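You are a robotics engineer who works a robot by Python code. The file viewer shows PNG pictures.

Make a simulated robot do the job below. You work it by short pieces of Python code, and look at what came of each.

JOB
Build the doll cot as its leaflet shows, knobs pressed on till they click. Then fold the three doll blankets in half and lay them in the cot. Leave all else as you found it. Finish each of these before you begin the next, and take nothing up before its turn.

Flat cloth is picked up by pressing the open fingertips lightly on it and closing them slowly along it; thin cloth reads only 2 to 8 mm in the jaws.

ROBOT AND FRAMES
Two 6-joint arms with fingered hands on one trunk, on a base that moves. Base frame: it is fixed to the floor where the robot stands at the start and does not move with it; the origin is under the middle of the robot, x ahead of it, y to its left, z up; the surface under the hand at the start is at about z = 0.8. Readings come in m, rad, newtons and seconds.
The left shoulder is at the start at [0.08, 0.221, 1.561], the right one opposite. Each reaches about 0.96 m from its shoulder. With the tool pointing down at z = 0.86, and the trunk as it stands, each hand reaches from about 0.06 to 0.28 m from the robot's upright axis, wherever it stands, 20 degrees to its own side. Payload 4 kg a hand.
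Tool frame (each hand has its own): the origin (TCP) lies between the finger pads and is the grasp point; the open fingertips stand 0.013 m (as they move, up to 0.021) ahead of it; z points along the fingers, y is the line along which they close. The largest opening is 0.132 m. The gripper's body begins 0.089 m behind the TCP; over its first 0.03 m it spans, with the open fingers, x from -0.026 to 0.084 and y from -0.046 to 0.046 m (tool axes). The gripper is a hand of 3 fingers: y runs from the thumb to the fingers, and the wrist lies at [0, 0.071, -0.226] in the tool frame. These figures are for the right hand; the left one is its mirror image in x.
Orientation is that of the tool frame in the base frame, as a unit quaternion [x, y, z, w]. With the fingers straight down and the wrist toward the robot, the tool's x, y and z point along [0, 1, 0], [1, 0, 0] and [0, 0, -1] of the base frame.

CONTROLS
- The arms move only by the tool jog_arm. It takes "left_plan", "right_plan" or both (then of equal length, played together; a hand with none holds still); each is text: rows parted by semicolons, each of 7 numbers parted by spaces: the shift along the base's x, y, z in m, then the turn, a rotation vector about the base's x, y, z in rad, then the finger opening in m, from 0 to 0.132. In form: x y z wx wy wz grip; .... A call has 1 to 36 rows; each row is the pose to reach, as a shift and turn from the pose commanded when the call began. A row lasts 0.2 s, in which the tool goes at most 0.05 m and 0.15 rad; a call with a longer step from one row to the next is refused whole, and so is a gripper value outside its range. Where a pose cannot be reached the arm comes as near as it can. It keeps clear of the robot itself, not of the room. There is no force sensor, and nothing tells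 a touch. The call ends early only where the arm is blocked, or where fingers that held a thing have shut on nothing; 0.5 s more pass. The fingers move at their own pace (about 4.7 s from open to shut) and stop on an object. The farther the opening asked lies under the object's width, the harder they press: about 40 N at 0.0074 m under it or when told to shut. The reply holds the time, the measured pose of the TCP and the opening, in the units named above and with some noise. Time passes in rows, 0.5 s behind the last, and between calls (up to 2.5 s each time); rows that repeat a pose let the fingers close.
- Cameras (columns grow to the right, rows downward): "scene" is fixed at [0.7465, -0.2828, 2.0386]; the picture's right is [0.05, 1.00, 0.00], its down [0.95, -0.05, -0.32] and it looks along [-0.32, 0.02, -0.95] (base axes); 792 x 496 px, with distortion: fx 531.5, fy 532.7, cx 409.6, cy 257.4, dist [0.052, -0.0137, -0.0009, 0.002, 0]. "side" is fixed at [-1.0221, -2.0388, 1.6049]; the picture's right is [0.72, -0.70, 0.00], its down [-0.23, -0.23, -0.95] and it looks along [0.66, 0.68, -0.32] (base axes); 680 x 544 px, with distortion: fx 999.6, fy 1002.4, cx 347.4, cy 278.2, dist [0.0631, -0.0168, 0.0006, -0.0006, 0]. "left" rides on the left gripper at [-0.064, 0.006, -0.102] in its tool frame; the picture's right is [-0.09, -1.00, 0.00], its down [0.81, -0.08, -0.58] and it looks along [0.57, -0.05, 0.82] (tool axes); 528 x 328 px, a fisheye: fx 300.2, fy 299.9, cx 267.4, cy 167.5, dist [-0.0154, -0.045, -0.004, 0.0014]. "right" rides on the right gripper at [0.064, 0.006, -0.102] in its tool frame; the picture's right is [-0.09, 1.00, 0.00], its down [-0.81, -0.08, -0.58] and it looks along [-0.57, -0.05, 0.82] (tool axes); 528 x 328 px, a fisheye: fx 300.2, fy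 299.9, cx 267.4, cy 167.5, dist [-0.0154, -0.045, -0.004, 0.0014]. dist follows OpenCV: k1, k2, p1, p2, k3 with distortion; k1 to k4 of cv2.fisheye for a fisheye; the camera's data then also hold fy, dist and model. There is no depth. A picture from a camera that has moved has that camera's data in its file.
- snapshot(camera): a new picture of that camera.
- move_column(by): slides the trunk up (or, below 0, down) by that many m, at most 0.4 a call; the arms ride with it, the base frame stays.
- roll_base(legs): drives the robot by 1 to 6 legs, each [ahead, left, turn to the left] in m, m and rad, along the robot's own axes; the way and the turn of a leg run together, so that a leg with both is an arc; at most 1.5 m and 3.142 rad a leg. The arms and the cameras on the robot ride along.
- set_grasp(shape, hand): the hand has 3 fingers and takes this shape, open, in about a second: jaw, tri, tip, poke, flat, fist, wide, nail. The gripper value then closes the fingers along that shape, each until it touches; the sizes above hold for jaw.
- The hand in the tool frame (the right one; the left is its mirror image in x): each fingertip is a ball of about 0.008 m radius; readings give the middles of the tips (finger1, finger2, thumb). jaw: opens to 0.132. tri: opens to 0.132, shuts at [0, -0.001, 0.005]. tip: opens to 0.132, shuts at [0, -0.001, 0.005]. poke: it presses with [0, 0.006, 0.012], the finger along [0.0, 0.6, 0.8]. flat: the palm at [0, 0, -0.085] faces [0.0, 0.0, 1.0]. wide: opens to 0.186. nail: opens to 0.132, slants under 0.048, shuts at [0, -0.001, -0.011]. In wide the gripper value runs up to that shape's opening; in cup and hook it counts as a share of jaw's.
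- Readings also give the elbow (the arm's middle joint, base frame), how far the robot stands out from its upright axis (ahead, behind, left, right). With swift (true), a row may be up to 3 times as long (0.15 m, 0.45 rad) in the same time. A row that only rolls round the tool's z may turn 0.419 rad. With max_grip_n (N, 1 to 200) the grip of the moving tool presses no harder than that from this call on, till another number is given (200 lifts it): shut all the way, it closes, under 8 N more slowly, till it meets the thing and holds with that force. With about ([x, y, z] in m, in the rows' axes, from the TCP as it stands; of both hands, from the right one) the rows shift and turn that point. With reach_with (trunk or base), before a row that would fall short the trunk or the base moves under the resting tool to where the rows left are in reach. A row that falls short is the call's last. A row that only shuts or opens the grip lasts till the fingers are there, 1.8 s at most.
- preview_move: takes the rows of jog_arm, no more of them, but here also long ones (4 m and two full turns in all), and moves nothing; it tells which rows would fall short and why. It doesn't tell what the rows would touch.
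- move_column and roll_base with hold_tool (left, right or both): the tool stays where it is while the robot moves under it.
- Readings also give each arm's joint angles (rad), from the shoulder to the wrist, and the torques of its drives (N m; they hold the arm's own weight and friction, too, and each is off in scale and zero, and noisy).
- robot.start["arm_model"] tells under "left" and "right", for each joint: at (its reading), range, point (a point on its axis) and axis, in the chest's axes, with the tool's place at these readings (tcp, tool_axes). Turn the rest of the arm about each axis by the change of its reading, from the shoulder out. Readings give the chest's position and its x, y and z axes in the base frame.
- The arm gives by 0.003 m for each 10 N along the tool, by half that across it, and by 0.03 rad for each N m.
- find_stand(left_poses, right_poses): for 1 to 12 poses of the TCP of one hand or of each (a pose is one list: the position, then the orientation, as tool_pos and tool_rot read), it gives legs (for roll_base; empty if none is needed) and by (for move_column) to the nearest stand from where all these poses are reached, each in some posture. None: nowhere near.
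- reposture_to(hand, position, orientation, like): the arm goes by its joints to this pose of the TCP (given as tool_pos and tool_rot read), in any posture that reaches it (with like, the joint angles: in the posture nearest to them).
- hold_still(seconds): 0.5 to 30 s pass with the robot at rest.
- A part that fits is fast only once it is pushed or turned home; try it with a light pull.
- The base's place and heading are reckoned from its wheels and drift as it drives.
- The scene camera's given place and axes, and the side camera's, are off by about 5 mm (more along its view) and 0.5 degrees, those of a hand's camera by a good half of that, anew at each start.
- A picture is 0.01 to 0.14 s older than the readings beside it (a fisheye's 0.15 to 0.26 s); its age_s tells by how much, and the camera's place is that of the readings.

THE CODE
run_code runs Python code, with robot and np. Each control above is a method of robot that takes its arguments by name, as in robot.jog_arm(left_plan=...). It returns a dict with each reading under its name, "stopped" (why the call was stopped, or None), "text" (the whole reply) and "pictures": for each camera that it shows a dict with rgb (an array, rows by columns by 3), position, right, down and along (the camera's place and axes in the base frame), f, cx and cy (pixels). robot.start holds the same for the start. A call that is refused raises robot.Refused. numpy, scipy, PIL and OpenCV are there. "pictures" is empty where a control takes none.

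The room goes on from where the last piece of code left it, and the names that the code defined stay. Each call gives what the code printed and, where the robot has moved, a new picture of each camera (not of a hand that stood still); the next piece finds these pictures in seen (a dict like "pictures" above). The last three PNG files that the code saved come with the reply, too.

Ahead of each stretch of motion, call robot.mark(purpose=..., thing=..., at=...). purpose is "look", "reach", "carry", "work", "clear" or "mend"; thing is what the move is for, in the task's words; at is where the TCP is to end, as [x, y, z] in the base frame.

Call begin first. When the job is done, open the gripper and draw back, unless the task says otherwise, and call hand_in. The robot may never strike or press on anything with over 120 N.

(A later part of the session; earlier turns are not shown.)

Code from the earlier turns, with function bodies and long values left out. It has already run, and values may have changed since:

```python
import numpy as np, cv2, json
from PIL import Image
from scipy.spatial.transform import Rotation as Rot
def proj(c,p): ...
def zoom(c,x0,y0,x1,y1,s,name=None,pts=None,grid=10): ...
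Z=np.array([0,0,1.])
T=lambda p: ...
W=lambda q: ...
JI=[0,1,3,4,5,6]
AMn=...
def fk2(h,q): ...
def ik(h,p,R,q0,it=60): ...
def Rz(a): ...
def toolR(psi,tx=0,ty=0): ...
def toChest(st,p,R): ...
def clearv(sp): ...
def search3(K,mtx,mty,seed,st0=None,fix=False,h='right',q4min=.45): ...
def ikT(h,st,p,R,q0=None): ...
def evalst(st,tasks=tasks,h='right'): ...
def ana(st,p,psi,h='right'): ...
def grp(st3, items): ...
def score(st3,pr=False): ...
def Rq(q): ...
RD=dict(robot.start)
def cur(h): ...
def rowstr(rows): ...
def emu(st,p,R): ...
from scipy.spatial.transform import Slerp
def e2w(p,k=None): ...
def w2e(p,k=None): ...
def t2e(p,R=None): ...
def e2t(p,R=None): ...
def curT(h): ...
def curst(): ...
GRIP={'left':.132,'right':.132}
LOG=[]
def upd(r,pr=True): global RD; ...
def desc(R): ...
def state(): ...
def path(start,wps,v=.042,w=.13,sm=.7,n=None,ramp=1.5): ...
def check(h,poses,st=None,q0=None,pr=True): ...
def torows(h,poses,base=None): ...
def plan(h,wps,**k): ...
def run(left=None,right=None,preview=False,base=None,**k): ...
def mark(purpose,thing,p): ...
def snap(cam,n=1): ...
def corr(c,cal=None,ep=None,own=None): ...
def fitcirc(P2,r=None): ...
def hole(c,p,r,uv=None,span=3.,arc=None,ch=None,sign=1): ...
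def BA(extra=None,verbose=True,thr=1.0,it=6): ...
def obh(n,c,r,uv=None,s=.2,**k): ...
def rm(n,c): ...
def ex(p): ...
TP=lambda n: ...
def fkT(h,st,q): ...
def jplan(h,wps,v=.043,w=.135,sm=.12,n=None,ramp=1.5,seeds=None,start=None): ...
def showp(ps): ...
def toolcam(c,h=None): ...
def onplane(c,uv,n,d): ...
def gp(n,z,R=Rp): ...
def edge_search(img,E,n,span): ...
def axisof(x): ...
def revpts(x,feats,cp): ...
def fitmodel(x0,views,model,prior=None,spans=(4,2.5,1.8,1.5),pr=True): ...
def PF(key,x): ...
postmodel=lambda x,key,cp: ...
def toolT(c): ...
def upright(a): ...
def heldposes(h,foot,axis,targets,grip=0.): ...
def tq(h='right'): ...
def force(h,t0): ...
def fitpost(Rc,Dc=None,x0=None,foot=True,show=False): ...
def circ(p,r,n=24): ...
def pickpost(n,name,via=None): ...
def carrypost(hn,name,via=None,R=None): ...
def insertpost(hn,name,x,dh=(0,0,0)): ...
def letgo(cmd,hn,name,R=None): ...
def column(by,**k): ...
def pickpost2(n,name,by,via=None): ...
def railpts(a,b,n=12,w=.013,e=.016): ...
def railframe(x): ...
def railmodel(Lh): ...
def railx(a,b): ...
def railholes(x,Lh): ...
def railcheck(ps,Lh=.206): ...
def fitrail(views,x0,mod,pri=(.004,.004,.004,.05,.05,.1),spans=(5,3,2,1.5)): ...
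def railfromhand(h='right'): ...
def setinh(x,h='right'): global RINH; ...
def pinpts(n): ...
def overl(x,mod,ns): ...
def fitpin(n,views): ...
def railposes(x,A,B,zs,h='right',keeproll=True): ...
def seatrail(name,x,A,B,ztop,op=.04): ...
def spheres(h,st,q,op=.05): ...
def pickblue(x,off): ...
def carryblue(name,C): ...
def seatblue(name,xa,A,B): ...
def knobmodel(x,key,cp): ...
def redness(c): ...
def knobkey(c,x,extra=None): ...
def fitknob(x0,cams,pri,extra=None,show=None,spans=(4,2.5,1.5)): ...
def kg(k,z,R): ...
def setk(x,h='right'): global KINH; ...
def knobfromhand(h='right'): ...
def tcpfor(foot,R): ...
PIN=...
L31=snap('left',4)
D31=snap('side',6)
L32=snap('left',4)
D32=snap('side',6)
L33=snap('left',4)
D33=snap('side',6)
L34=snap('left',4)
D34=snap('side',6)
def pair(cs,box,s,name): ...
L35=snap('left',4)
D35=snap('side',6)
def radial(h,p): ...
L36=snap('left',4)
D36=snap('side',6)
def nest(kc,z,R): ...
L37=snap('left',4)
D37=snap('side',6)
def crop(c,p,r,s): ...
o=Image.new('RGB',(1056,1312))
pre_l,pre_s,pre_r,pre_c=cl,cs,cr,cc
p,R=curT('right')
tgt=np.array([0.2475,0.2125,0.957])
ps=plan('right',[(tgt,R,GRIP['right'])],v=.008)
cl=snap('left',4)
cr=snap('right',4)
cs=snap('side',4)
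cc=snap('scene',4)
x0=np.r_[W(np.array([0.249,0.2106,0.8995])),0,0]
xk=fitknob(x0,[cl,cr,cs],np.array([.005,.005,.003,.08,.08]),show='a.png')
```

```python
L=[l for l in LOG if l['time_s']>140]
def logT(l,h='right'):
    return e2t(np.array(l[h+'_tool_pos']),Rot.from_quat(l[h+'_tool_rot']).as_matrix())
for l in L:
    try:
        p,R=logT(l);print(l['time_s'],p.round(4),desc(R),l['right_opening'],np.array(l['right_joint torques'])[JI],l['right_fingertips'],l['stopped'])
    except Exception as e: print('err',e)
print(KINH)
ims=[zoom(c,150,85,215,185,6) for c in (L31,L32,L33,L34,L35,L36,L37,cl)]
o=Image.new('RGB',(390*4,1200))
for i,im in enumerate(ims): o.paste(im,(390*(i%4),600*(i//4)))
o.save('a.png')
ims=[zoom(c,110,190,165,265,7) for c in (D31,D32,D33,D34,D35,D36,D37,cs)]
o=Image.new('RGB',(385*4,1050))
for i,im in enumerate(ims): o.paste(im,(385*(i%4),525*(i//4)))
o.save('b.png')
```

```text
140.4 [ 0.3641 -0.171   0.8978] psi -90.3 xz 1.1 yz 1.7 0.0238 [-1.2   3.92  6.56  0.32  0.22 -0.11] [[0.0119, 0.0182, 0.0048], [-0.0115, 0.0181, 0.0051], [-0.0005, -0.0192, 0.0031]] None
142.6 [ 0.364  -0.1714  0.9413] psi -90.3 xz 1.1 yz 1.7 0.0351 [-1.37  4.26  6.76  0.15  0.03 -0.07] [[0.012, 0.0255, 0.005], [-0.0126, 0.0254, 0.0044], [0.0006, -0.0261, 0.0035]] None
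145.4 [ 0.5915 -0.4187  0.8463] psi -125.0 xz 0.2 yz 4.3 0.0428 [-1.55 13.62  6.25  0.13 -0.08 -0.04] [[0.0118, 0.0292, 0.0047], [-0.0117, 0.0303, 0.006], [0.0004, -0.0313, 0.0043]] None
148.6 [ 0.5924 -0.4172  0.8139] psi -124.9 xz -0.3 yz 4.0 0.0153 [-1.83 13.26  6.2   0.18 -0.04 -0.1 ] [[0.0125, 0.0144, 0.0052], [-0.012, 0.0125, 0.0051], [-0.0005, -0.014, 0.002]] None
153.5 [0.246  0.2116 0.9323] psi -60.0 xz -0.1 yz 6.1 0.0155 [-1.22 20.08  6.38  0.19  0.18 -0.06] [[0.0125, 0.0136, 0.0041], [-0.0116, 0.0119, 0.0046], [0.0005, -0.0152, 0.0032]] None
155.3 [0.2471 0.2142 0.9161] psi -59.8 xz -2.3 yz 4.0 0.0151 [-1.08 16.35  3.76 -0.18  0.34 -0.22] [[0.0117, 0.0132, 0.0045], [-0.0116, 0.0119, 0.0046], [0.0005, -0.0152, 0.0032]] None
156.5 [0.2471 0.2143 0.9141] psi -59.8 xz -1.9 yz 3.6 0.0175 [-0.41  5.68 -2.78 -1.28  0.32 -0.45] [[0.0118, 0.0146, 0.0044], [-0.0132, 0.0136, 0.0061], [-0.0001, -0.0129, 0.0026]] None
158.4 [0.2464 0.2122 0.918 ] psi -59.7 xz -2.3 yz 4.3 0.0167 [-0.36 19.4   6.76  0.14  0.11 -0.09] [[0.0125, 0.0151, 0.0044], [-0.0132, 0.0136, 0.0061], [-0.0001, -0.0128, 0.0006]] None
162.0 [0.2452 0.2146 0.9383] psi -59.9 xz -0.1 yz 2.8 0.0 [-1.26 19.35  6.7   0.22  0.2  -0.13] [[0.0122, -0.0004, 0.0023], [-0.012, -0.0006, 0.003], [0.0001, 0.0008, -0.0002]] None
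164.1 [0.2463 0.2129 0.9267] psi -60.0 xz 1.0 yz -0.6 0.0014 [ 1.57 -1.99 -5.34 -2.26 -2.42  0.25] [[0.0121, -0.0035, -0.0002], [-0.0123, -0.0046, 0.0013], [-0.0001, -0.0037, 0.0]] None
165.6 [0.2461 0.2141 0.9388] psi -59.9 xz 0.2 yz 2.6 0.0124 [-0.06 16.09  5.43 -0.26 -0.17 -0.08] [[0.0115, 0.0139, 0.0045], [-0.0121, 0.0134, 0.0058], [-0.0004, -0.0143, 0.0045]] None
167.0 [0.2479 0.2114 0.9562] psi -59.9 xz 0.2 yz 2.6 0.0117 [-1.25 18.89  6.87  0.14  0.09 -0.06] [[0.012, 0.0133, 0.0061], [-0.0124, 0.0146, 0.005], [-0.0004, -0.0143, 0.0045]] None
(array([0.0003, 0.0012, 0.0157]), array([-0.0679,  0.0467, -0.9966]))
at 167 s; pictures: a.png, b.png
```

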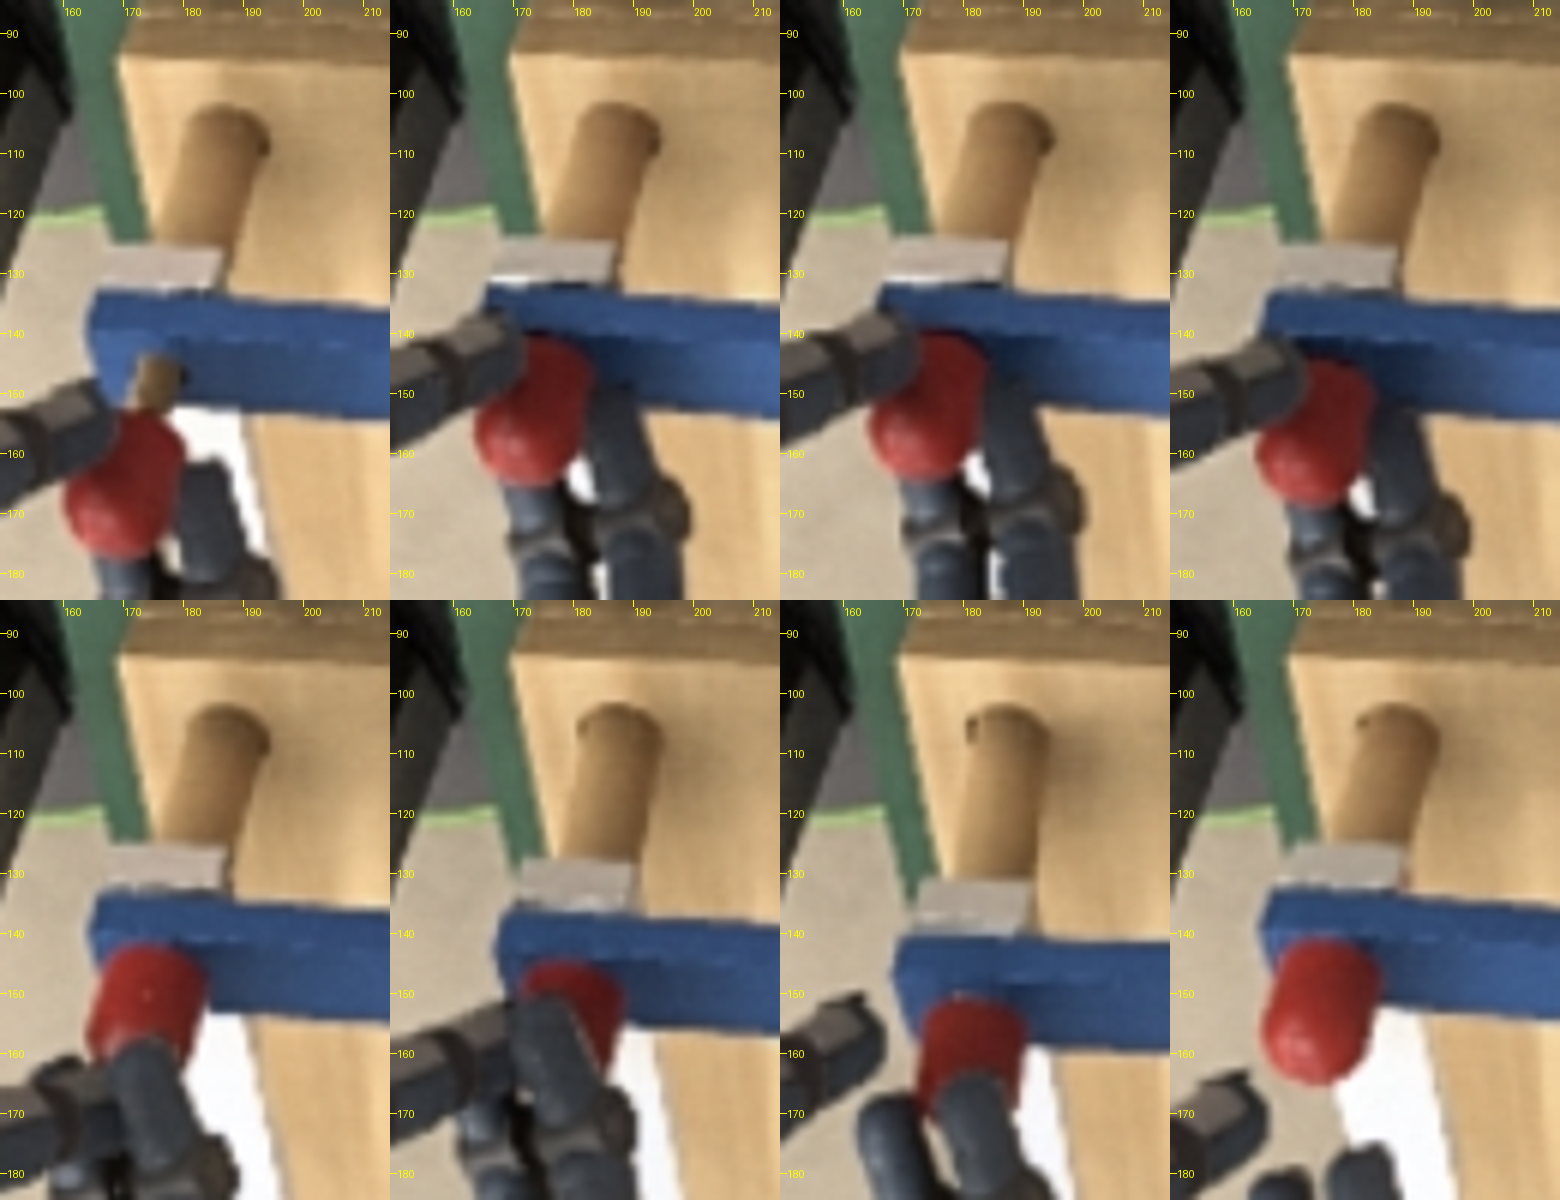

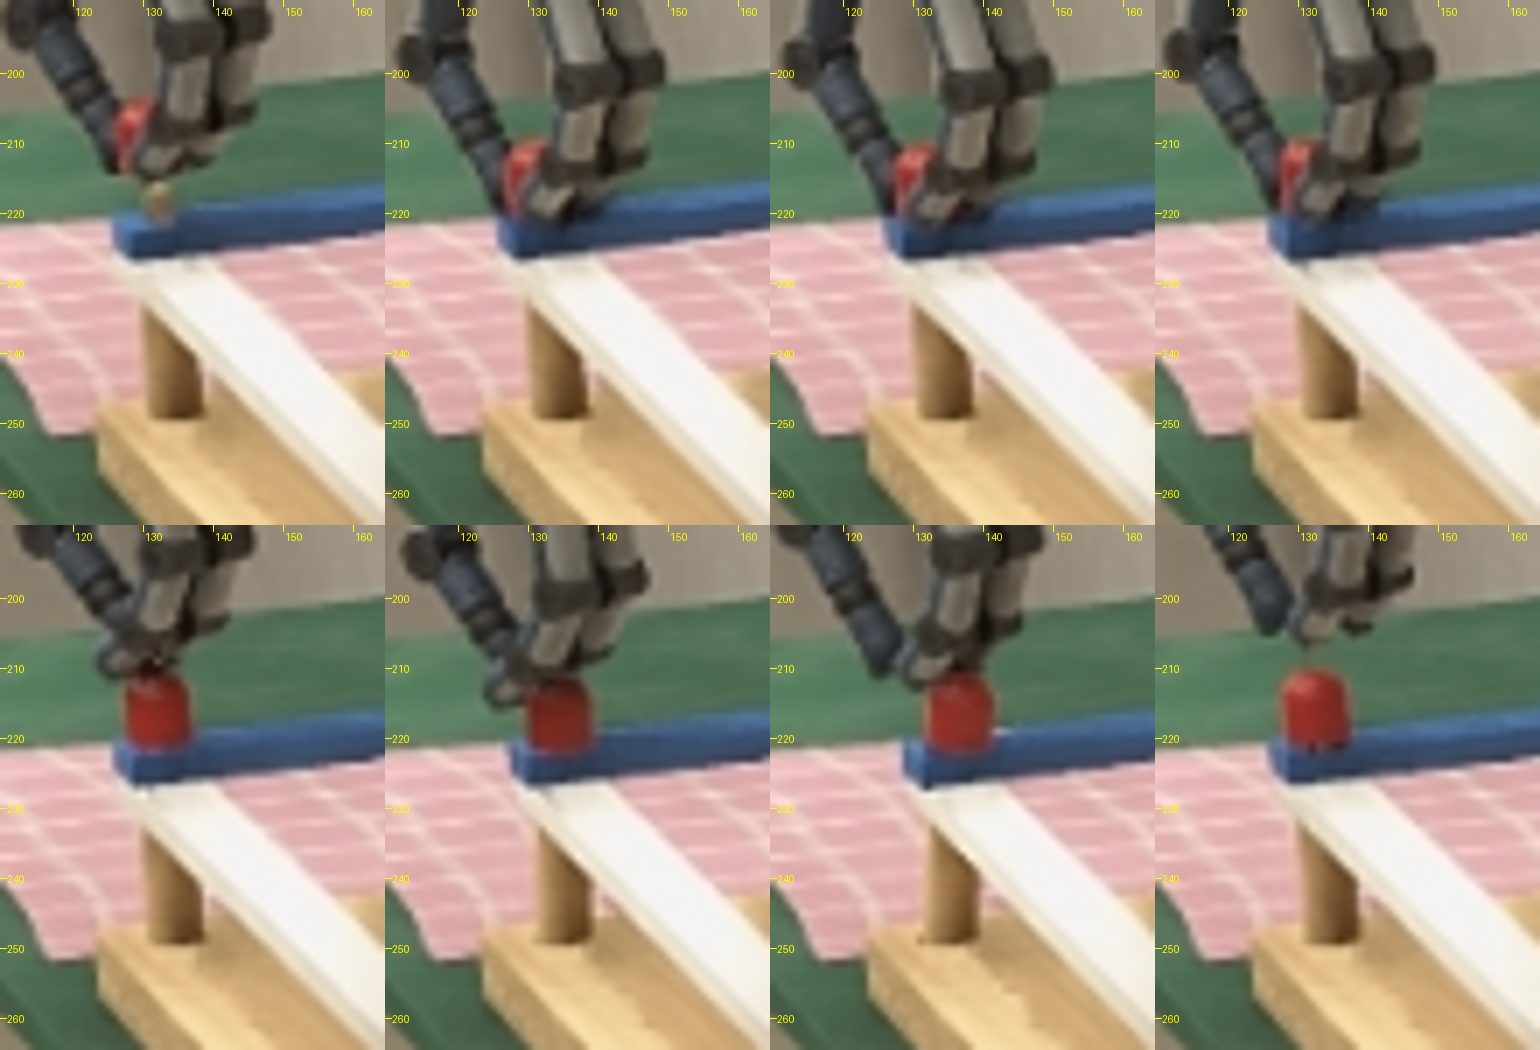

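```python
kc=np.array([0.2489,0.2118,0.8992]);Rk=toolR(-60,-4)
pg=kg(kc,0.9195,Rk)
mark('reach','first knob: grip it higher up',pg)
p,R=curT('right')
ps=[(p+(kg(kc,0.949,Rk)-p)*f,Slerp([0,1],Rot.from_matrix([R,Rk]))(f).as_matrix(),0.038) for f in (.2,.5,.8,1)]
ps+=path((kg(kc,0.949,Rk),Rk,.038),[(pg,Rk,.038)],v=.009)
ps+=[(pg,Rk,.038)]
check('right',ps)
r=run(right=ps,max_grip_n=40)
R38=snap('right',3);L38=snap('left',3);D38=snap('side',3)
print(RD['right_fingertips'])
zoom(R38,200,60,360,220,6,'a.png');zoom(L38,150,85,215,185,8,'b.png')
```

```text
right rows 10 joint margin 0.66 (j3) clearance 0.196 ikerr 0.0000 maxdq 0.04 end [-0.97  0.54  0.88  0.52 -1.02  2.15]
t 169.3 stand [-0.0207 -0.1875  0.315   1.5379]
  left [0.3566 0.4199 1.0585] psi 180.0 xz 20.2 yz -0.0 op 0.1319 q [ 0.67   0.464  1.372  0.752 -1.628  2.41 ]
  right [0.248  0.2128 0.9193] psi -59.9 xz 0.1 yz 3.9 op 0.0373 q [-0.979  0.546  0.881  0.518 -1.021  2.157]
[[0.0115, 0.0273, 0.0063], [-0.012, 0.026, 0.0062], [-0.0007, -0.0282, 0.0041]]
at 169 s; pictures: scene, right, side, a.png, b.png
```

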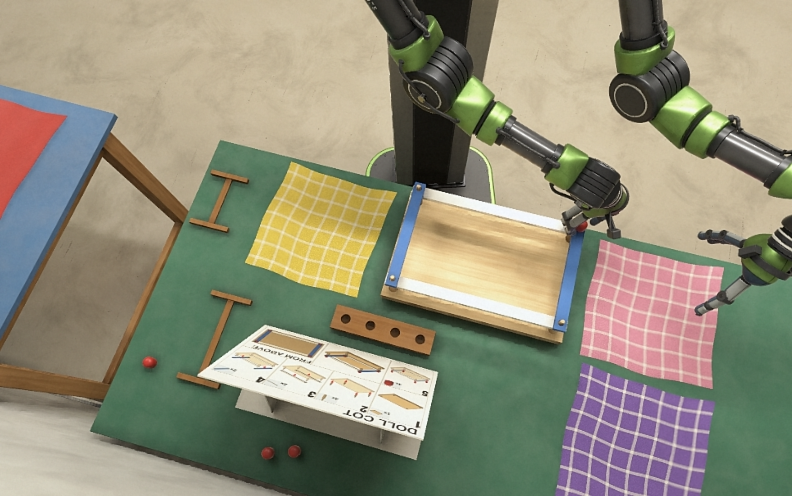

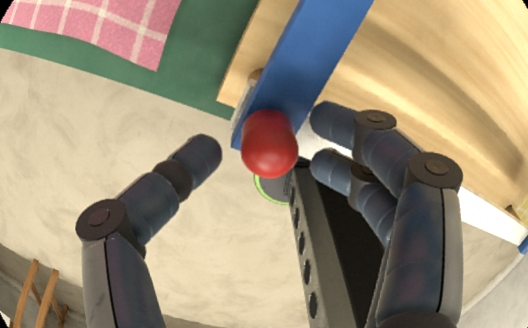

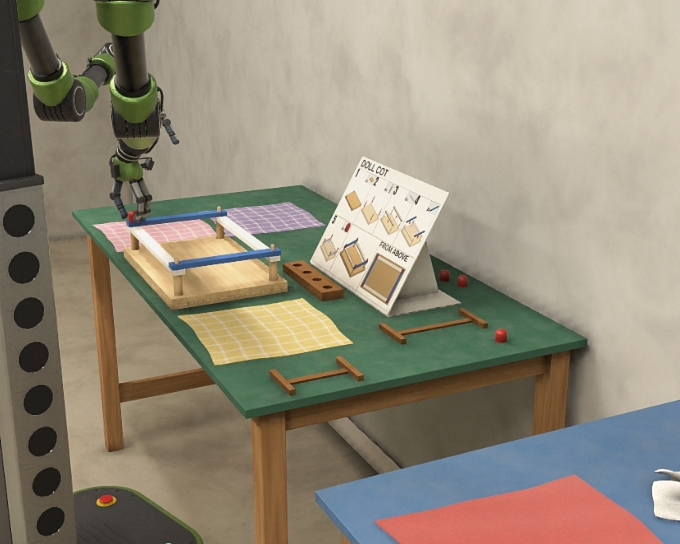

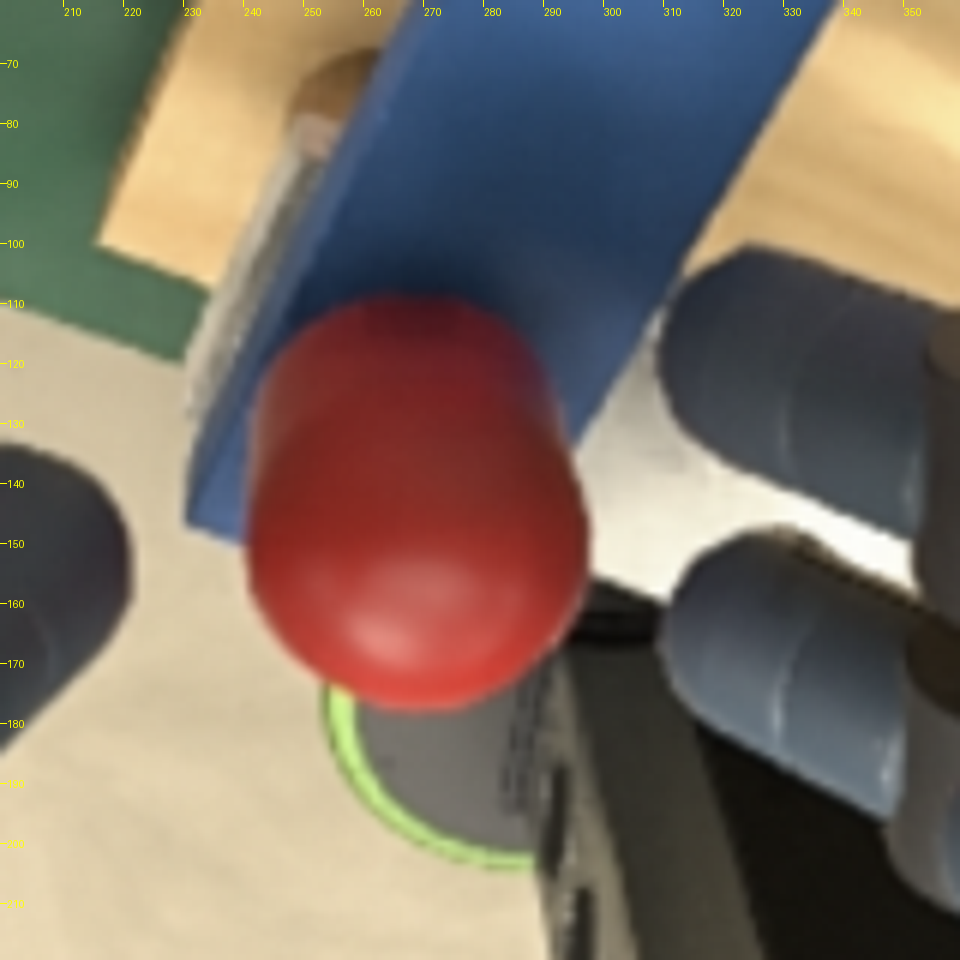

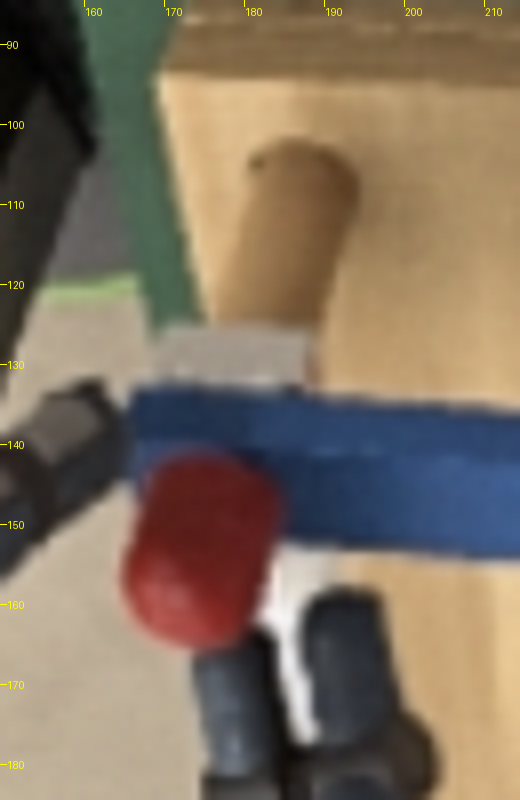

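```python
pg=kg(kc,0.9195,Rk);Bk={'right':(pg,Rk)}
mark('work','first knob: light pull to check it',pg+[0,0,.003])
r=run(right=[(pg,Rk,0.),(pg,Rk,0.)],base=Bk,max_grip_n=40)
R39=snap('right',3);L39=snap('left',4);D39=snap('side',4);t39=tq()
print(RD['right_fingertips'],t39)
r=run(right=[(pg+[0,0,.0015],Rk,0.),(pg+[0,0,.003],Rk,0.)],base=Bk)
R40=snap('right',3);L40=snap('left',4);D40=snap('side',4)
print(RD['right_fingertips'],tq(),force('right',t39))
pair([R39,R40],(200,60,360,220),5,'a.png');pair([L38,L39,L40],(150,85,215,185),8,'b.png');pair([D38,D39,D40],(110,190,165,265),9,'c.png')
```

```text
t 170.9 stand [-0.0207 -0.1875  0.315   1.5379]
  left [0.3566 0.4199 1.0585] psi 180.0 xz 20.2 yz -0.0 op 0.1319 q [ 0.67   0.464  1.372  0.752 -1.628  2.41 ]
  right [0.2481 0.2129 0.9194] psi -59.9 xz 0.1 yz 3.9 op 0.0158 q [-0.979  0.546  0.881  0.518 -1.019  2.155]
[[0.0122, 0.014, 0.0054], [-0.0123, 0.0132, 0.0053], [0.0003, -0.0147, 0.0019]] [-1.33 19.08  6.52  0.15  0.15 -0.14]
t 171.7 stand [-0.0207 -0.1875  0.315   1.5379]
  left [0.3565 0.4199 1.0585] psi 180.0 xz 20.2 yz -0.0 op 0.1319 q [ 0.67   0.464  1.372  0.752 -1.628  2.41 ]
  right [0.2482 0.213  0.9222] psi -59.9 xz 0.1 yz 3.9 op 0.0158 q [-0.979  0.543  0.895  0.515 -1.028  2.162]
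[[0.0122, 0.014, 0.0054], [-0.0123, 0.0132, 0.0053], [0.0003, -0.0147, 0.0019]] [-1.02 18.75  6.54  0.08  0.   -0.04] [-0.1667  1.0478 -0.6803]
at 172 s; pictures: scene, right, side, a.png, b.png, c.png
```

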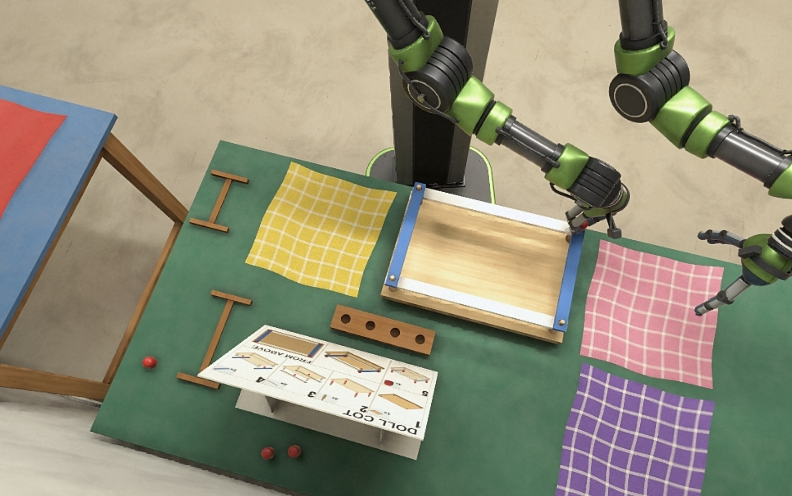

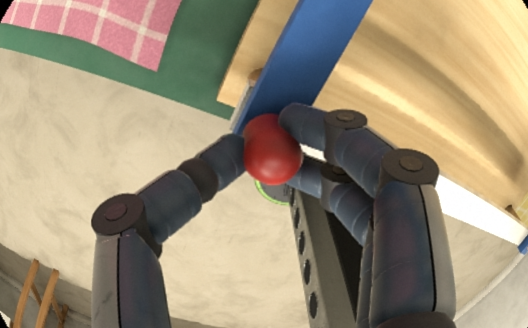

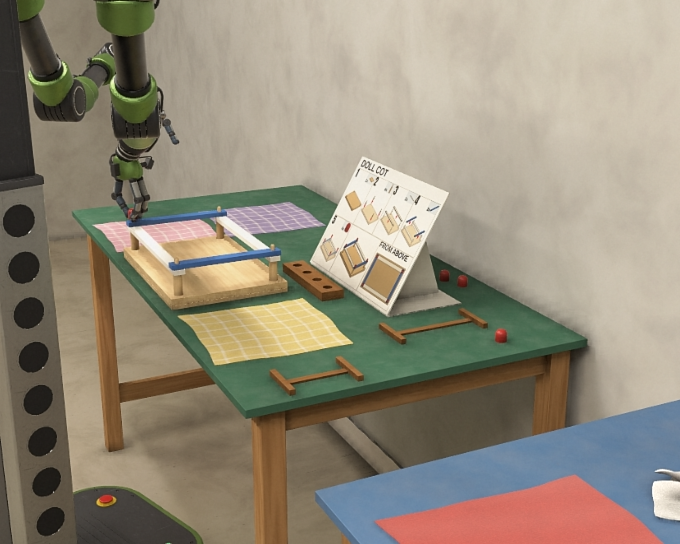

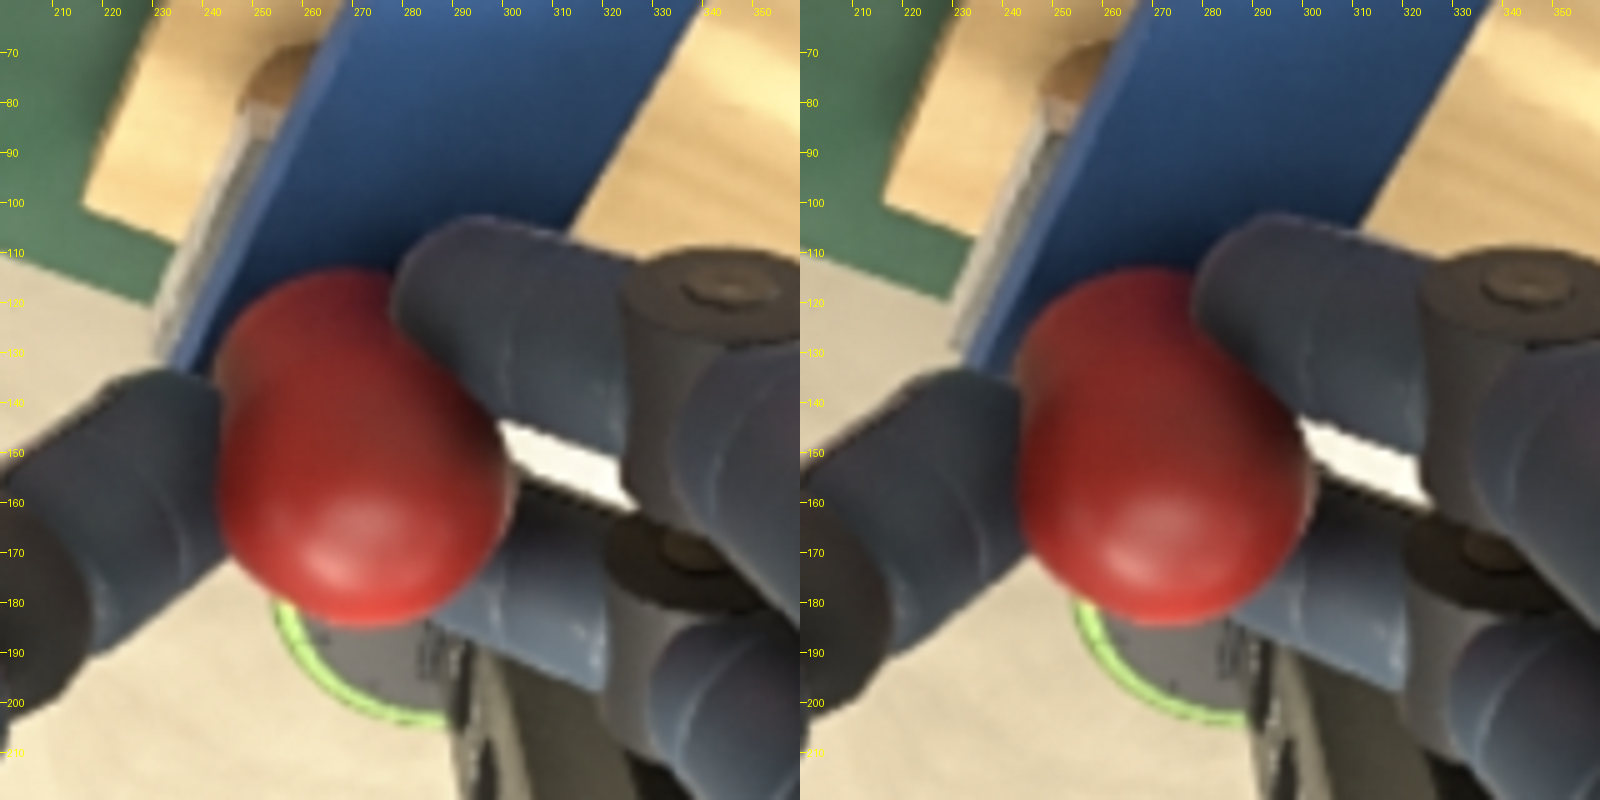

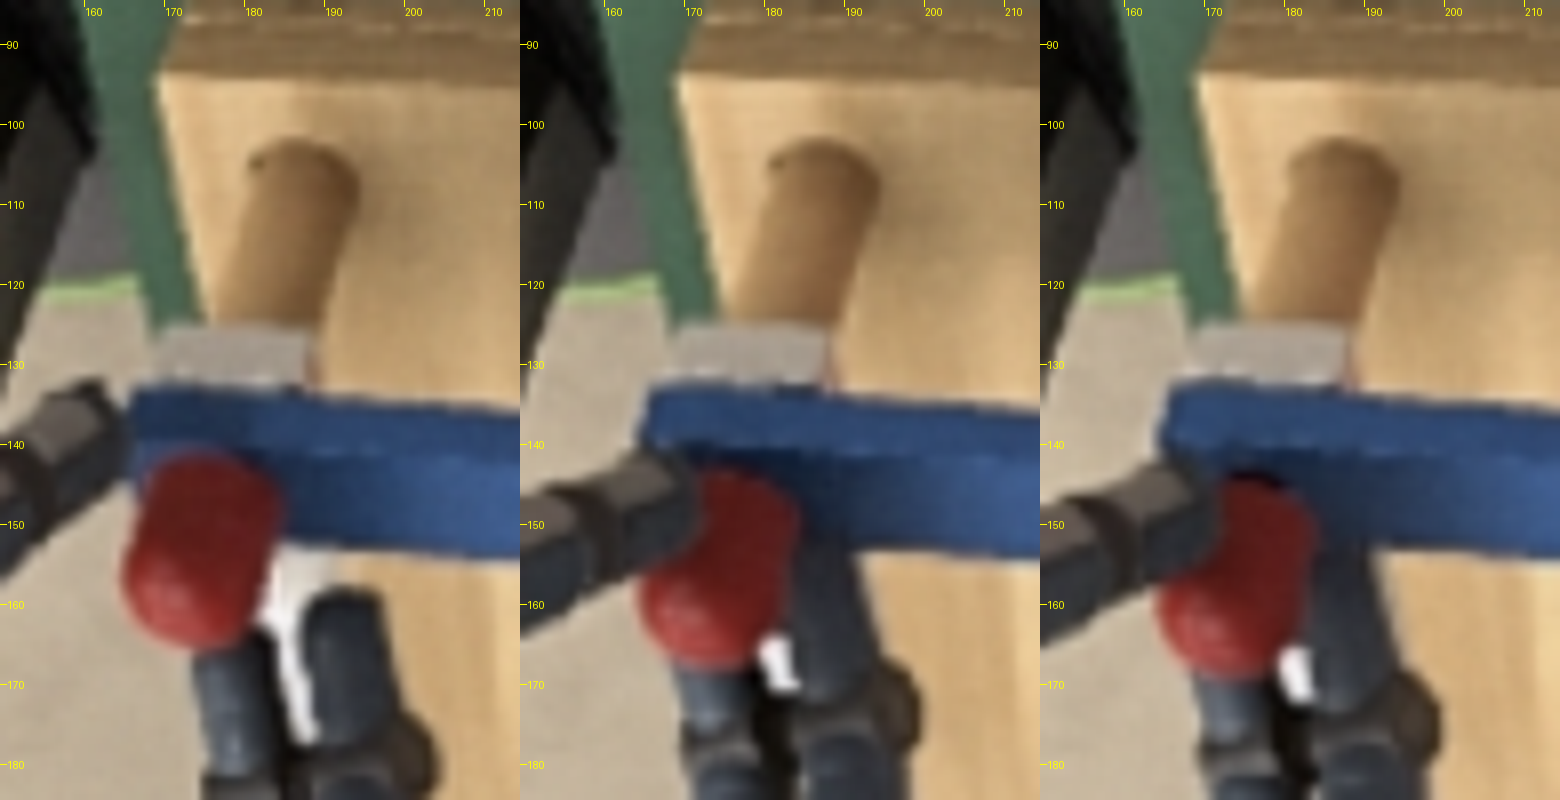

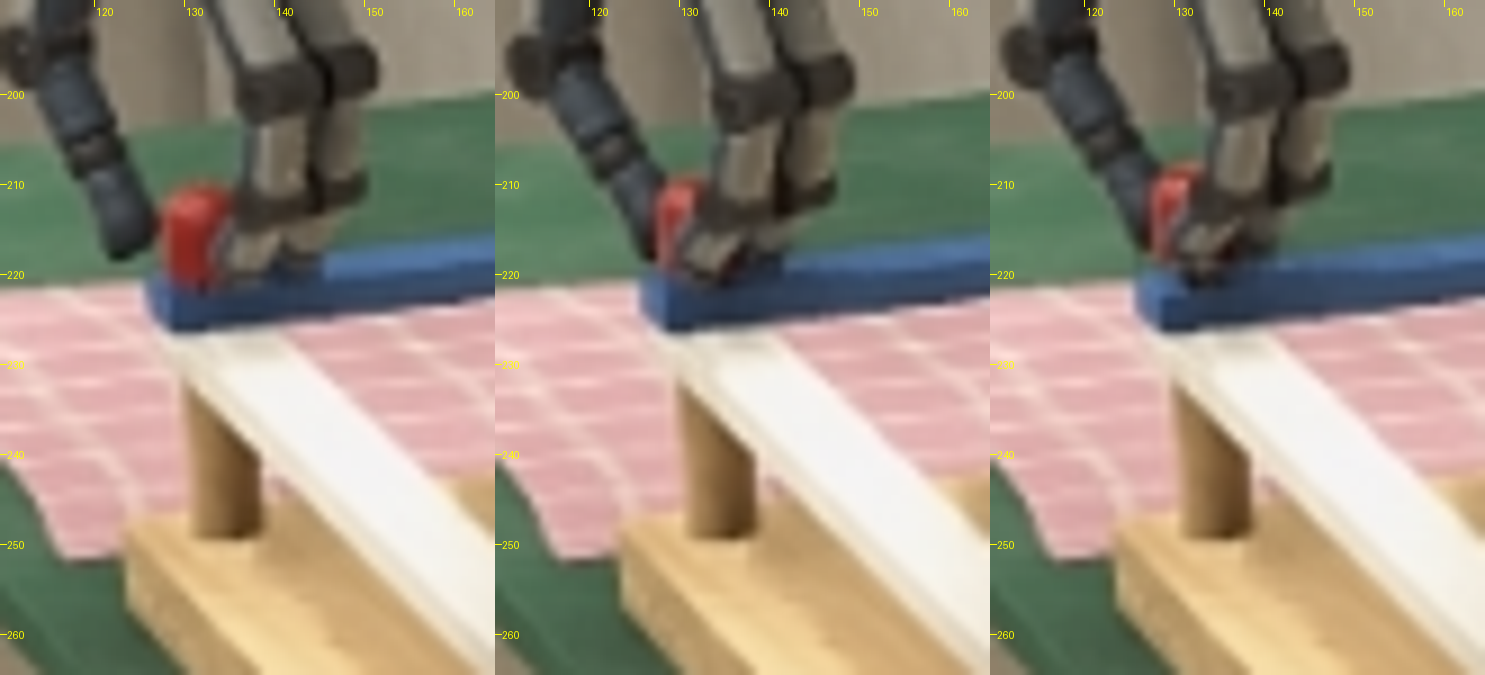

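```python
import linecache
ks=[k for k in linecache.cache if 'site-packages' not in k and not k.startswith('/usr')]
def lg(t): return [l for l in LOG if abs(l['time_s']-t)<.06][-1]
st=curst()
def djoint(l,pc,Rc,l0):
    q=np.array(l['right_joint angles']);p,R=logT(l)
    qa,_=ik('right',*toChest(st,p,R),q);qb,_=ik('right',*toChest(st,pc,Rc),q)
    dq=(qb-qa)[JI];dt=(np.array(l['right_joint torques'])-np.array(l0['right_joint torques']))[JI]
    pp,RR,pts,axs=fk2('right',q);J=np.cross(axs[JI],pp-pts[JI]);w=np.array([1,.5,.7,3,3,3.])
    F=Rz(st[2])@np.linalg.lstsq(J*w[:,None],-dt*w,rcond=None)[0]
    J6=np.c_[J,axs[JI]];Wr=np.linalg.solve(J6,-dt)
    print('dq',dq.round(4),'\ndt',dt.round(2),'\nK',(dt/dq).round(0),'F',F,'wrench',Rz(st[2])@Wr[:3],Rz(st[2])@Wr[3:],'dev',p-pc)
k0=np.array([.2475,.2112,.932]);rad,_=radial('right',k0)
djoint(lg(164.1),k0-Z*.02-rad*.33*.02,toolR(-60,0),lg(162.0))
djoint(lg(156.5),np.array([.2475,.2085,.9005]),logT(lg(158.4))[1],lg(158.4))
x0=np.r_[W(kc+[0,0,.0055]),0,0]
xk=fitknob(x0,[R40,L40],np.array([.002,.002,.003,.1,.1]),show='a.png',spans=(5,2.5,1.5));print(T(xk[:3]),T(axisof(xk)));setk(xk)
```

```text
dq [ 0.0057 -0.0004 -0.041   0.0145  0.0143 -0.0211] 
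dt [  2.83 -21.34 -12.04  -2.48  -2.62   0.38] 
K [  493. 56860.   294.  -171.  -184.   -18.] F [-2.6916  9.607  25.7146] wrench [-0.9022 15.2821 22.9206] [-1.0733  0.4899  0.4313] dev [0.0002 0.0081 0.0147]
dq [ 0.0024  0.0092 -0.0558  0.0095  0.0264 -0.0251] 
dt [ -0.05 -13.72  -9.54  -1.42   0.21  -0.36] 
K [  -21. -1489.   171.  -149.     8.    14.] F [-1.4547 -3.8858 28.6619] wrench [ -3.2965 -12.6037  32.9837] [ 1.8978 -0.4645 -0.3411] dev [-0.0004  0.0058  0.0136]
fit [ 0.3022  0.1239  0.9043 -0.0548 -0.0841] sd [0.0002 0.0001 0.0003 0.0214 0.0121] med res 0.56 96
[0.2489 0.2115 0.9043] [-0.0259 -0.0965  0.995 ]
knob in hand [-0.0001  0.0004  0.018 ] [-0.0699  0.1384 -0.9879]
at 172 s; pictures: a.png
```

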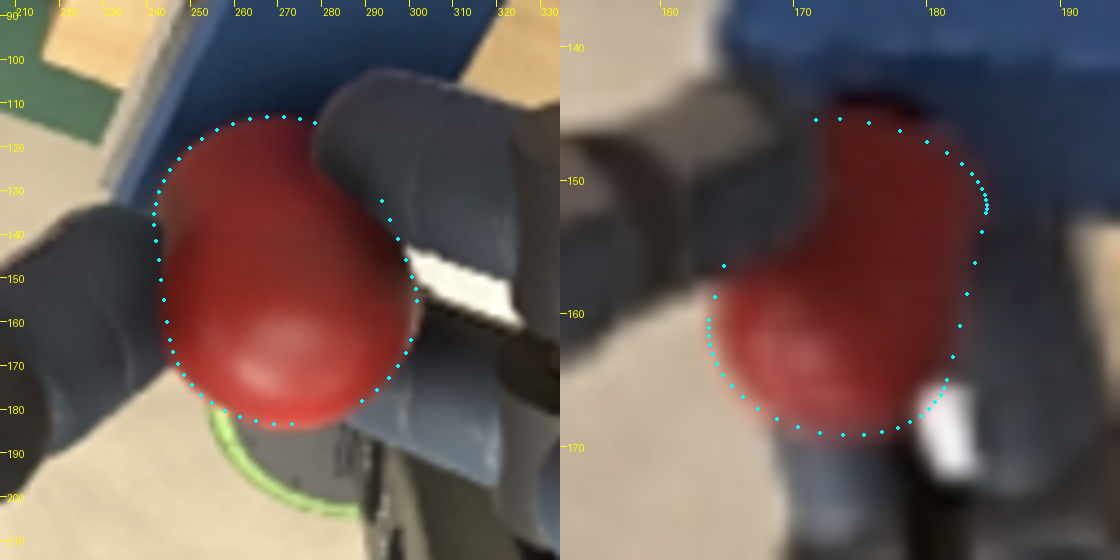

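```python
for l in [l for l in LOG if l['time_s']>150]:
    print(l['time_s'],{k:v for k,v in l.items() if 'chest' in k or 'trunk' in k or 'base' in k or 'column' in k},np.array(l['right_joint angles'])[JI],logT(l)[0])
print(LOG[-1]['text'])
print(AMn['right']['ax'],AMn['right']['pt'])
```

```text
153.5 {'trunk travel left (down, up)': [-0.791, 0.049], 'chest position': [-0.0752, -0.1718, 1.5379], 'chest axes': [[1.0, -0.0018, -0.0023], [0.0018, 1.0, -0.0018], [0.0023, 0.0018, 1.0]]} [-0.995  0.55   0.918  0.466 -1.072  2.213] [0.246  0.2116 0.9323]
155.3 {'trunk travel left (down, up)': [-0.791, 0.049], 'chest position': [-0.0762, -0.1724, 1.5381], 'chest axes': [[1.0, -0.0018, -0.0016], [0.0018, 1.0, -0.0014], [0.0016, 0.0014, 1.0]]} [-0.972  0.59   0.794  0.553 -1.016  2.136] [0.2471 0.2142 0.9161]
156.5 {'trunk travel left (down, up)': [-0.791, 0.049], 'chest position': [-0.0783, -0.1739, 1.5383], 'chest axes': [[1.0, -0.0017, -0.0002], [0.0017, 1.0, -0.0004], [0.0002, 0.0004, 1.0]]} [-0.97   0.593  0.78   0.562 -0.998  2.124] [0.2471 0.2143 0.9141]
158.4 {'trunk travel left (down, up)': [-0.791, 0.049], 'chest position': [-0.0752, -0.1714, 1.5379], 'chest axes': [[1.0, -0.0017, -0.0023], [0.0017, 1.0, -0.0021], [0.0023, 0.0021, 1.0]]} [-0.974  0.576  0.827  0.541 -1.033  2.152] [0.2464 0.2122 0.918 ]
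162.0 {'trunk travel left (down, up)': [-0.791, 0.049], 'chest position': [-0.0752, -0.1713, 1.5379], 'chest axes': [[1.0, -0.0017, -0.0024], [0.0017, 1.0, -0.0021], [0.0024, 0.0021, 1.0]]} [-0.979  0.52   0.976  0.52  -1.068  2.185] [0.2452 0.2146 0.9383]
164.1 {'trunk travel left (down, up)': [-0.791, 0.049], 'chest position': [-0.0775, -0.1713, 1.5381], 'chest axes': [[1.0, -0.0017, -0.0008], [0.0017, 1.0, -0.0021], [0.0008, 0.0021, 1.0]]} [-0.962  0.487  0.984  0.581 -1.012  2.121] [0.2463 0.2129 0.9267]
165.6 {'trunk travel left (down, up)': [-0.791, 0.049], 'chest position': [-0.0754, -0.1711, 1.538], 'chest axes': [[1.0, -0.0016, -0.0022], [0.0016, 1.0, -0.0022], [0.0022, 0.0022, 1.0]]} [-0.977  0.515  0.986  0.52  -1.07   2.183] [0.2461 0.2141 0.9388]
167.0 {'trunk travel left (down, up)': [-0.791, 0.049], 'chest position': [-0.0752, -0.1714, 1.5379], 'chest axes': [[1.0, -0.0018, -0.0023], [0.0018, 1.0, -0.0021], [0.0023, 0.002, 1.0]]} [-0.974  0.497  1.066  0.506 -1.124  2.215] [0.2479 0.2114 0.9562]
169.3 {'trunk travel left (down, up)': [-0.791, 0.049], 'chest position': [-0.0751, -0.1713, 1.5379], 'chest axes': [[1.0, -0.0017, -0.0024], [0.0017, 1.0, -0.0021], [0.0024, 0.0021, 1.0]]} [-0.979  0.546  0.881  0.518 -1.021  2.157] [0.248  0.2128 0.9193]
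170.9 {'trunk travel left (down, up)': [-0.791, 0.049], 'chest position': [-0.0751, -0.1713, 1.5379], 'chest axes': [[1.0, -0.0017, -0.0024], [0.0017, 1.0, -0.0021], [0.0024, 0.0021, 1.0]]} [-0.979  0.546  0.881  0.518 -1.019  2.155] [0.2481 0.2129 0.9194]
171.7 {'trunk travel left (down, up)': [-0.791, 0.049], 'chest position': [-0.0751, -0.1713, 1.5379], 'chest axes': [[1.0, -0.0017, -0.0024], [0.0017, 1.0, -0.0021], [0.0024, 0.0021, 1.0]]} [-0.979  0.543  0.895  0.515 -1.028  2.162] [0.2482 0.213  0.9222]
time_s: 171.7
left_tool_pos: [0.4725, 0.2884, 1.0585]
left_tool_rot: [-0.577, 0.797, -0.103, -0.142]
left_opening: 0.1319
left_shape: jaw
left_fingertips: [[-0.0124, 0.0745, 0.0051], [0.0114, 0.0734, 0.0053], [0.0004, -0.0749, 0.0038]]
left_joint angles: [0.67, 0.464, 0.0, 1.372, 0.752, -1.628, 2.41]
left_joint torques: [-0.82, 20.55, -0.73, 8.95, 0.84, -0.03, 0.14]
left_elbow: [0.16, 0.171, 1.22]
right_tool_pos: [0.3051, 0.1255, 0.9222]
right_tool_rot: [0.994, 0.104, 0.004, 0.034]
right_opening: 0.0158
right_shape: jaw
right_fingertips: [[0.0122, 0.014, 0.0054], [-0.0123, 0.0132, 0.0053], [0.0003, -0.0147, 0.0019]]
right_joint angles: [-0.979, 0.543, 0.0, 0.895, 0.515, -1.028, 2.162]
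right_joint torques: [-1.02, 18.75, -0.24, 6.54, 0.08, 0.0, -0.04]
right_elbow: [0.127, -0.208, 1.237]
right joints allow a turn about the tool's z of: [0.524, -0.698]
trunk travel left (down, up): [-0.791, 0.049]
robot x, y, heading: [-0.0802, -0.1737, 0.002]
stands out: [0.63, 0.29, 0.63, 0.32]
chest position: [-0.0751, -0.1713, 1.5379]
chest axes: [[1.0, -0.0017, -0.0024], [0.0017, 1.0, -0.0021], [0.0024, 0.0021, 1.0]]
[array([ 0.0029, -0.0017, -1.    ]), array([-0.6631, -0.7485, -0.0006]), array([0., 0., 0.]), array([-0.6631, -0.7485, -0.0006]), array([ 0.7468, -0.6615, -0.0692]), array([-0.5613, -0.6826,  0.468 ]), array([-0.6398, -0.0009, -0.7686])] [[ 0.0752 -0.2179  0.1043]
 [ 0.0755 -0.2181  0.0007]
 [ 0.109  -0.2477 -0.1025]
 [ 0.2133 -0.3399 -0.3282]
 [ 0.2931 -0.4106 -0.3737]
 [ 0.4668 -0.5644 -0.3898]
 [ 0.422  -0.5645 -0.4436]]
at 172 s; pictures: none, as the robot has not moved
```

```python
def djoint(l,pc,Rc,l0):
    q=np.array(l['right_joint angles']);q0=np.array(l0['right_joint angles']);p0,R0=logT(l0)
    qa,_=ik('right',*toChest(st,p0,R0),q0);qb,_=ik('right',*toChest(st,pc,Rc),q0)
    dq=((qb-qa)-(q-q0))[JI];dt=(np.array(l['right_joint torques'])-np.array(l0['right_joint torques']))[JI]
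    print('dq',dq.round(4),'\ndt',dt.round(2),'\nK',(dt/dq).round(0))
    pp,RR,pts,axs=fk2('right',q);J=np.cross(axs[JI],pp-pts[JI])@Rz(st[2]).T;print(J.round(3))
djoint(lg(164.1),k0-Z*.02-rad*.33*.02,toolR(-60,0),lg(162.0))
djoint(lg(156.5),np.array([.2475,.2085,.9005]),logT(lg(158.4))[1],lg(158.4))
print(rad)
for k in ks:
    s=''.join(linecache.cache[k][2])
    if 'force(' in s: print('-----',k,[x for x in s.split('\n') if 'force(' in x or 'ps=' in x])
```

```text
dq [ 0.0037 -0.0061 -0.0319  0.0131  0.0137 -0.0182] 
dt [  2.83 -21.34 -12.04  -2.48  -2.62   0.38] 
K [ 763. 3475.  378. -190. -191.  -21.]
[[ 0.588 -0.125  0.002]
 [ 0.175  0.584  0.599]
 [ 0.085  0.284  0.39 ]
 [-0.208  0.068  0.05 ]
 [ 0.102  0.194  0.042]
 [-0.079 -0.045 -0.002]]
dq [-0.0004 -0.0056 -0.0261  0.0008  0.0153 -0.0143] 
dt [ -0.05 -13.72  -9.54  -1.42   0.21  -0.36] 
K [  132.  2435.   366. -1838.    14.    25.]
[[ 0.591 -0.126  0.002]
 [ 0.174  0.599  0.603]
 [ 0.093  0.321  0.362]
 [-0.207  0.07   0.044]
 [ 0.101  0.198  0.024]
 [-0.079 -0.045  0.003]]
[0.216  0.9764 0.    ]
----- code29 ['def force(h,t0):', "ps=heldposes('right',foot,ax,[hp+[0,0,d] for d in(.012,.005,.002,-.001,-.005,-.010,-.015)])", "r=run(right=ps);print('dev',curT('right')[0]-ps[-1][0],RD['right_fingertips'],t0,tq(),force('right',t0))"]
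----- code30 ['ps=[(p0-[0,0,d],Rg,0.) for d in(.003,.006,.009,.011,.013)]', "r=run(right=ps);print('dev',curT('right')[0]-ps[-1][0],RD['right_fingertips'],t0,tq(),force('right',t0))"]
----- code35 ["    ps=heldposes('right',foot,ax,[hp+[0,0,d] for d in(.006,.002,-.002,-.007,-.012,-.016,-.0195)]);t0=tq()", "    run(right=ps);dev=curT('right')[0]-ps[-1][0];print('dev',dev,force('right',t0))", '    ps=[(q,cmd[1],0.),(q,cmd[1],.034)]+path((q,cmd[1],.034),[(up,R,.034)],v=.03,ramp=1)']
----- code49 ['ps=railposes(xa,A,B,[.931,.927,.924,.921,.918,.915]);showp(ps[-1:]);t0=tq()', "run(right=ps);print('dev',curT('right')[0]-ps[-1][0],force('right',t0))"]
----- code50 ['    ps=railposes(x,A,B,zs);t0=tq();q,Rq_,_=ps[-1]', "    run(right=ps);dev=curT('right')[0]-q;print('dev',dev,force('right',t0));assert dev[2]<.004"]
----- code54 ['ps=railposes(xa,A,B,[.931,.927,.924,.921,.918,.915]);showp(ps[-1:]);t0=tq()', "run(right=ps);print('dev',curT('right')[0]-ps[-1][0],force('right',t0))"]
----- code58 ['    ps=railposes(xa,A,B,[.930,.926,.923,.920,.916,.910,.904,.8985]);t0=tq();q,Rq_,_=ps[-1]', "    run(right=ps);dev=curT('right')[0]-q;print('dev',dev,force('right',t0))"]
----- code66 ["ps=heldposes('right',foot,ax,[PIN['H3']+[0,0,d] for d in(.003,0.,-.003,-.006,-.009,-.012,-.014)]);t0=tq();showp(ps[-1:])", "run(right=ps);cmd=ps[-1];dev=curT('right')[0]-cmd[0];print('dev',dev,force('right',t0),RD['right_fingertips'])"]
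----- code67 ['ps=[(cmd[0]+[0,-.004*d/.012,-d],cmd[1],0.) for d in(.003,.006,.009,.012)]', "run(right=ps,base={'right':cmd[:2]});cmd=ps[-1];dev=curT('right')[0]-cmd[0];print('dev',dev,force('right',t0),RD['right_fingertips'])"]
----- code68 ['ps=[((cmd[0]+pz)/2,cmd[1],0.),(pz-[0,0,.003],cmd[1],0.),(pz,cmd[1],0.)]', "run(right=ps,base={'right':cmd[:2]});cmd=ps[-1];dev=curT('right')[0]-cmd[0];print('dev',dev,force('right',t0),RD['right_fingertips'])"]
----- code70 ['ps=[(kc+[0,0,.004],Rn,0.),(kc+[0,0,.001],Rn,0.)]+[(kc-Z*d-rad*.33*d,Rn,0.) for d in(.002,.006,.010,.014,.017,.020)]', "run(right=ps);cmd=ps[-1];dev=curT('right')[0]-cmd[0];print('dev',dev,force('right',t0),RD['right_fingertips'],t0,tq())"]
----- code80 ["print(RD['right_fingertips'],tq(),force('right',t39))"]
at 172 s; pictures: none, as the robot has not moved
```

```python
foot=T(xk[:3]);ax=np.array([-.022,-.08,1]);ax/=np.linalg.norm(ax)
pc=np.array([.2484,.2112,0])
ps=heldposes('right',foot,ax,[pc+[0,0,z] for z in(.909,.914,.9185)])
ps[0]=(ps[0][0],Slerp([0,1],Rot.from_matrix([Rk,ps[0][1]]))(.4).as_matrix(),0.)
print(ps[-1][0],desc(ps[-1][1]))
mark('mend','first knob: lift it clear of the pin',ps[-1][0])
run(right=ps);print(RD['right_fingertips']);t0=tq()
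R41=snap('right',4);L41=snap('left',4);D41=snap('side',6)
xk=fitknob(knobfromhand(),[R41,L41,D41],np.array([.002,.002,.002,.1,.1]),show='a.png',spans=(4,2.5,1.5));print(T(xk[:3]),T(axisof(xk)));setk(xk)
zoom(R41,190,60,350,220,5,'b.png',pts=proj(corr(R41),circ(W(PIN['H3']),.0035,10)));zoom(L41,145,120,215,195,10,'c.png',pts=proj(corr(L41),circ(W(PIN['H3']),.0035,10)))
```

```text
[0.2481 0.2141 0.9363] psi -59.6 xz -3.3 yz 7.2
t 172.9 stand [-0.0207 -0.1877  0.3149  1.5379]
  left [0.3565 0.4196 1.0587] psi 180.0 xz 20.2 yz -0.0 op 0.1319 q [ 0.67   0.463  1.374  0.752 -1.628  2.41 ]
  right [0.2484 0.2132 0.9365] psi -59.9 xz -3.5 yz 7.2 op 0.016 q [-0.979  0.609  0.833  0.49  -1.103  2.217]
[[0.0122, 0.014, 0.0054], [-0.0123, 0.0132, 0.0053], [0.0003, -0.0147, 0.0019]]
fit [ 0.3016  0.1226  0.9186 -0.0199 -0.0158] sd [0.0002 0.0001 0.0002 0.0221 0.0131] med res 0.74 115
[0.2487 0.2101 0.9186] [-0.014  -0.0212  0.9997]
knob in hand [-0.0002  0.0006  0.0181] [-0.0837  0.1373 -0.987 ]
at 173 s; pictures: scene, right, side, a.png, b.png, c.png
```

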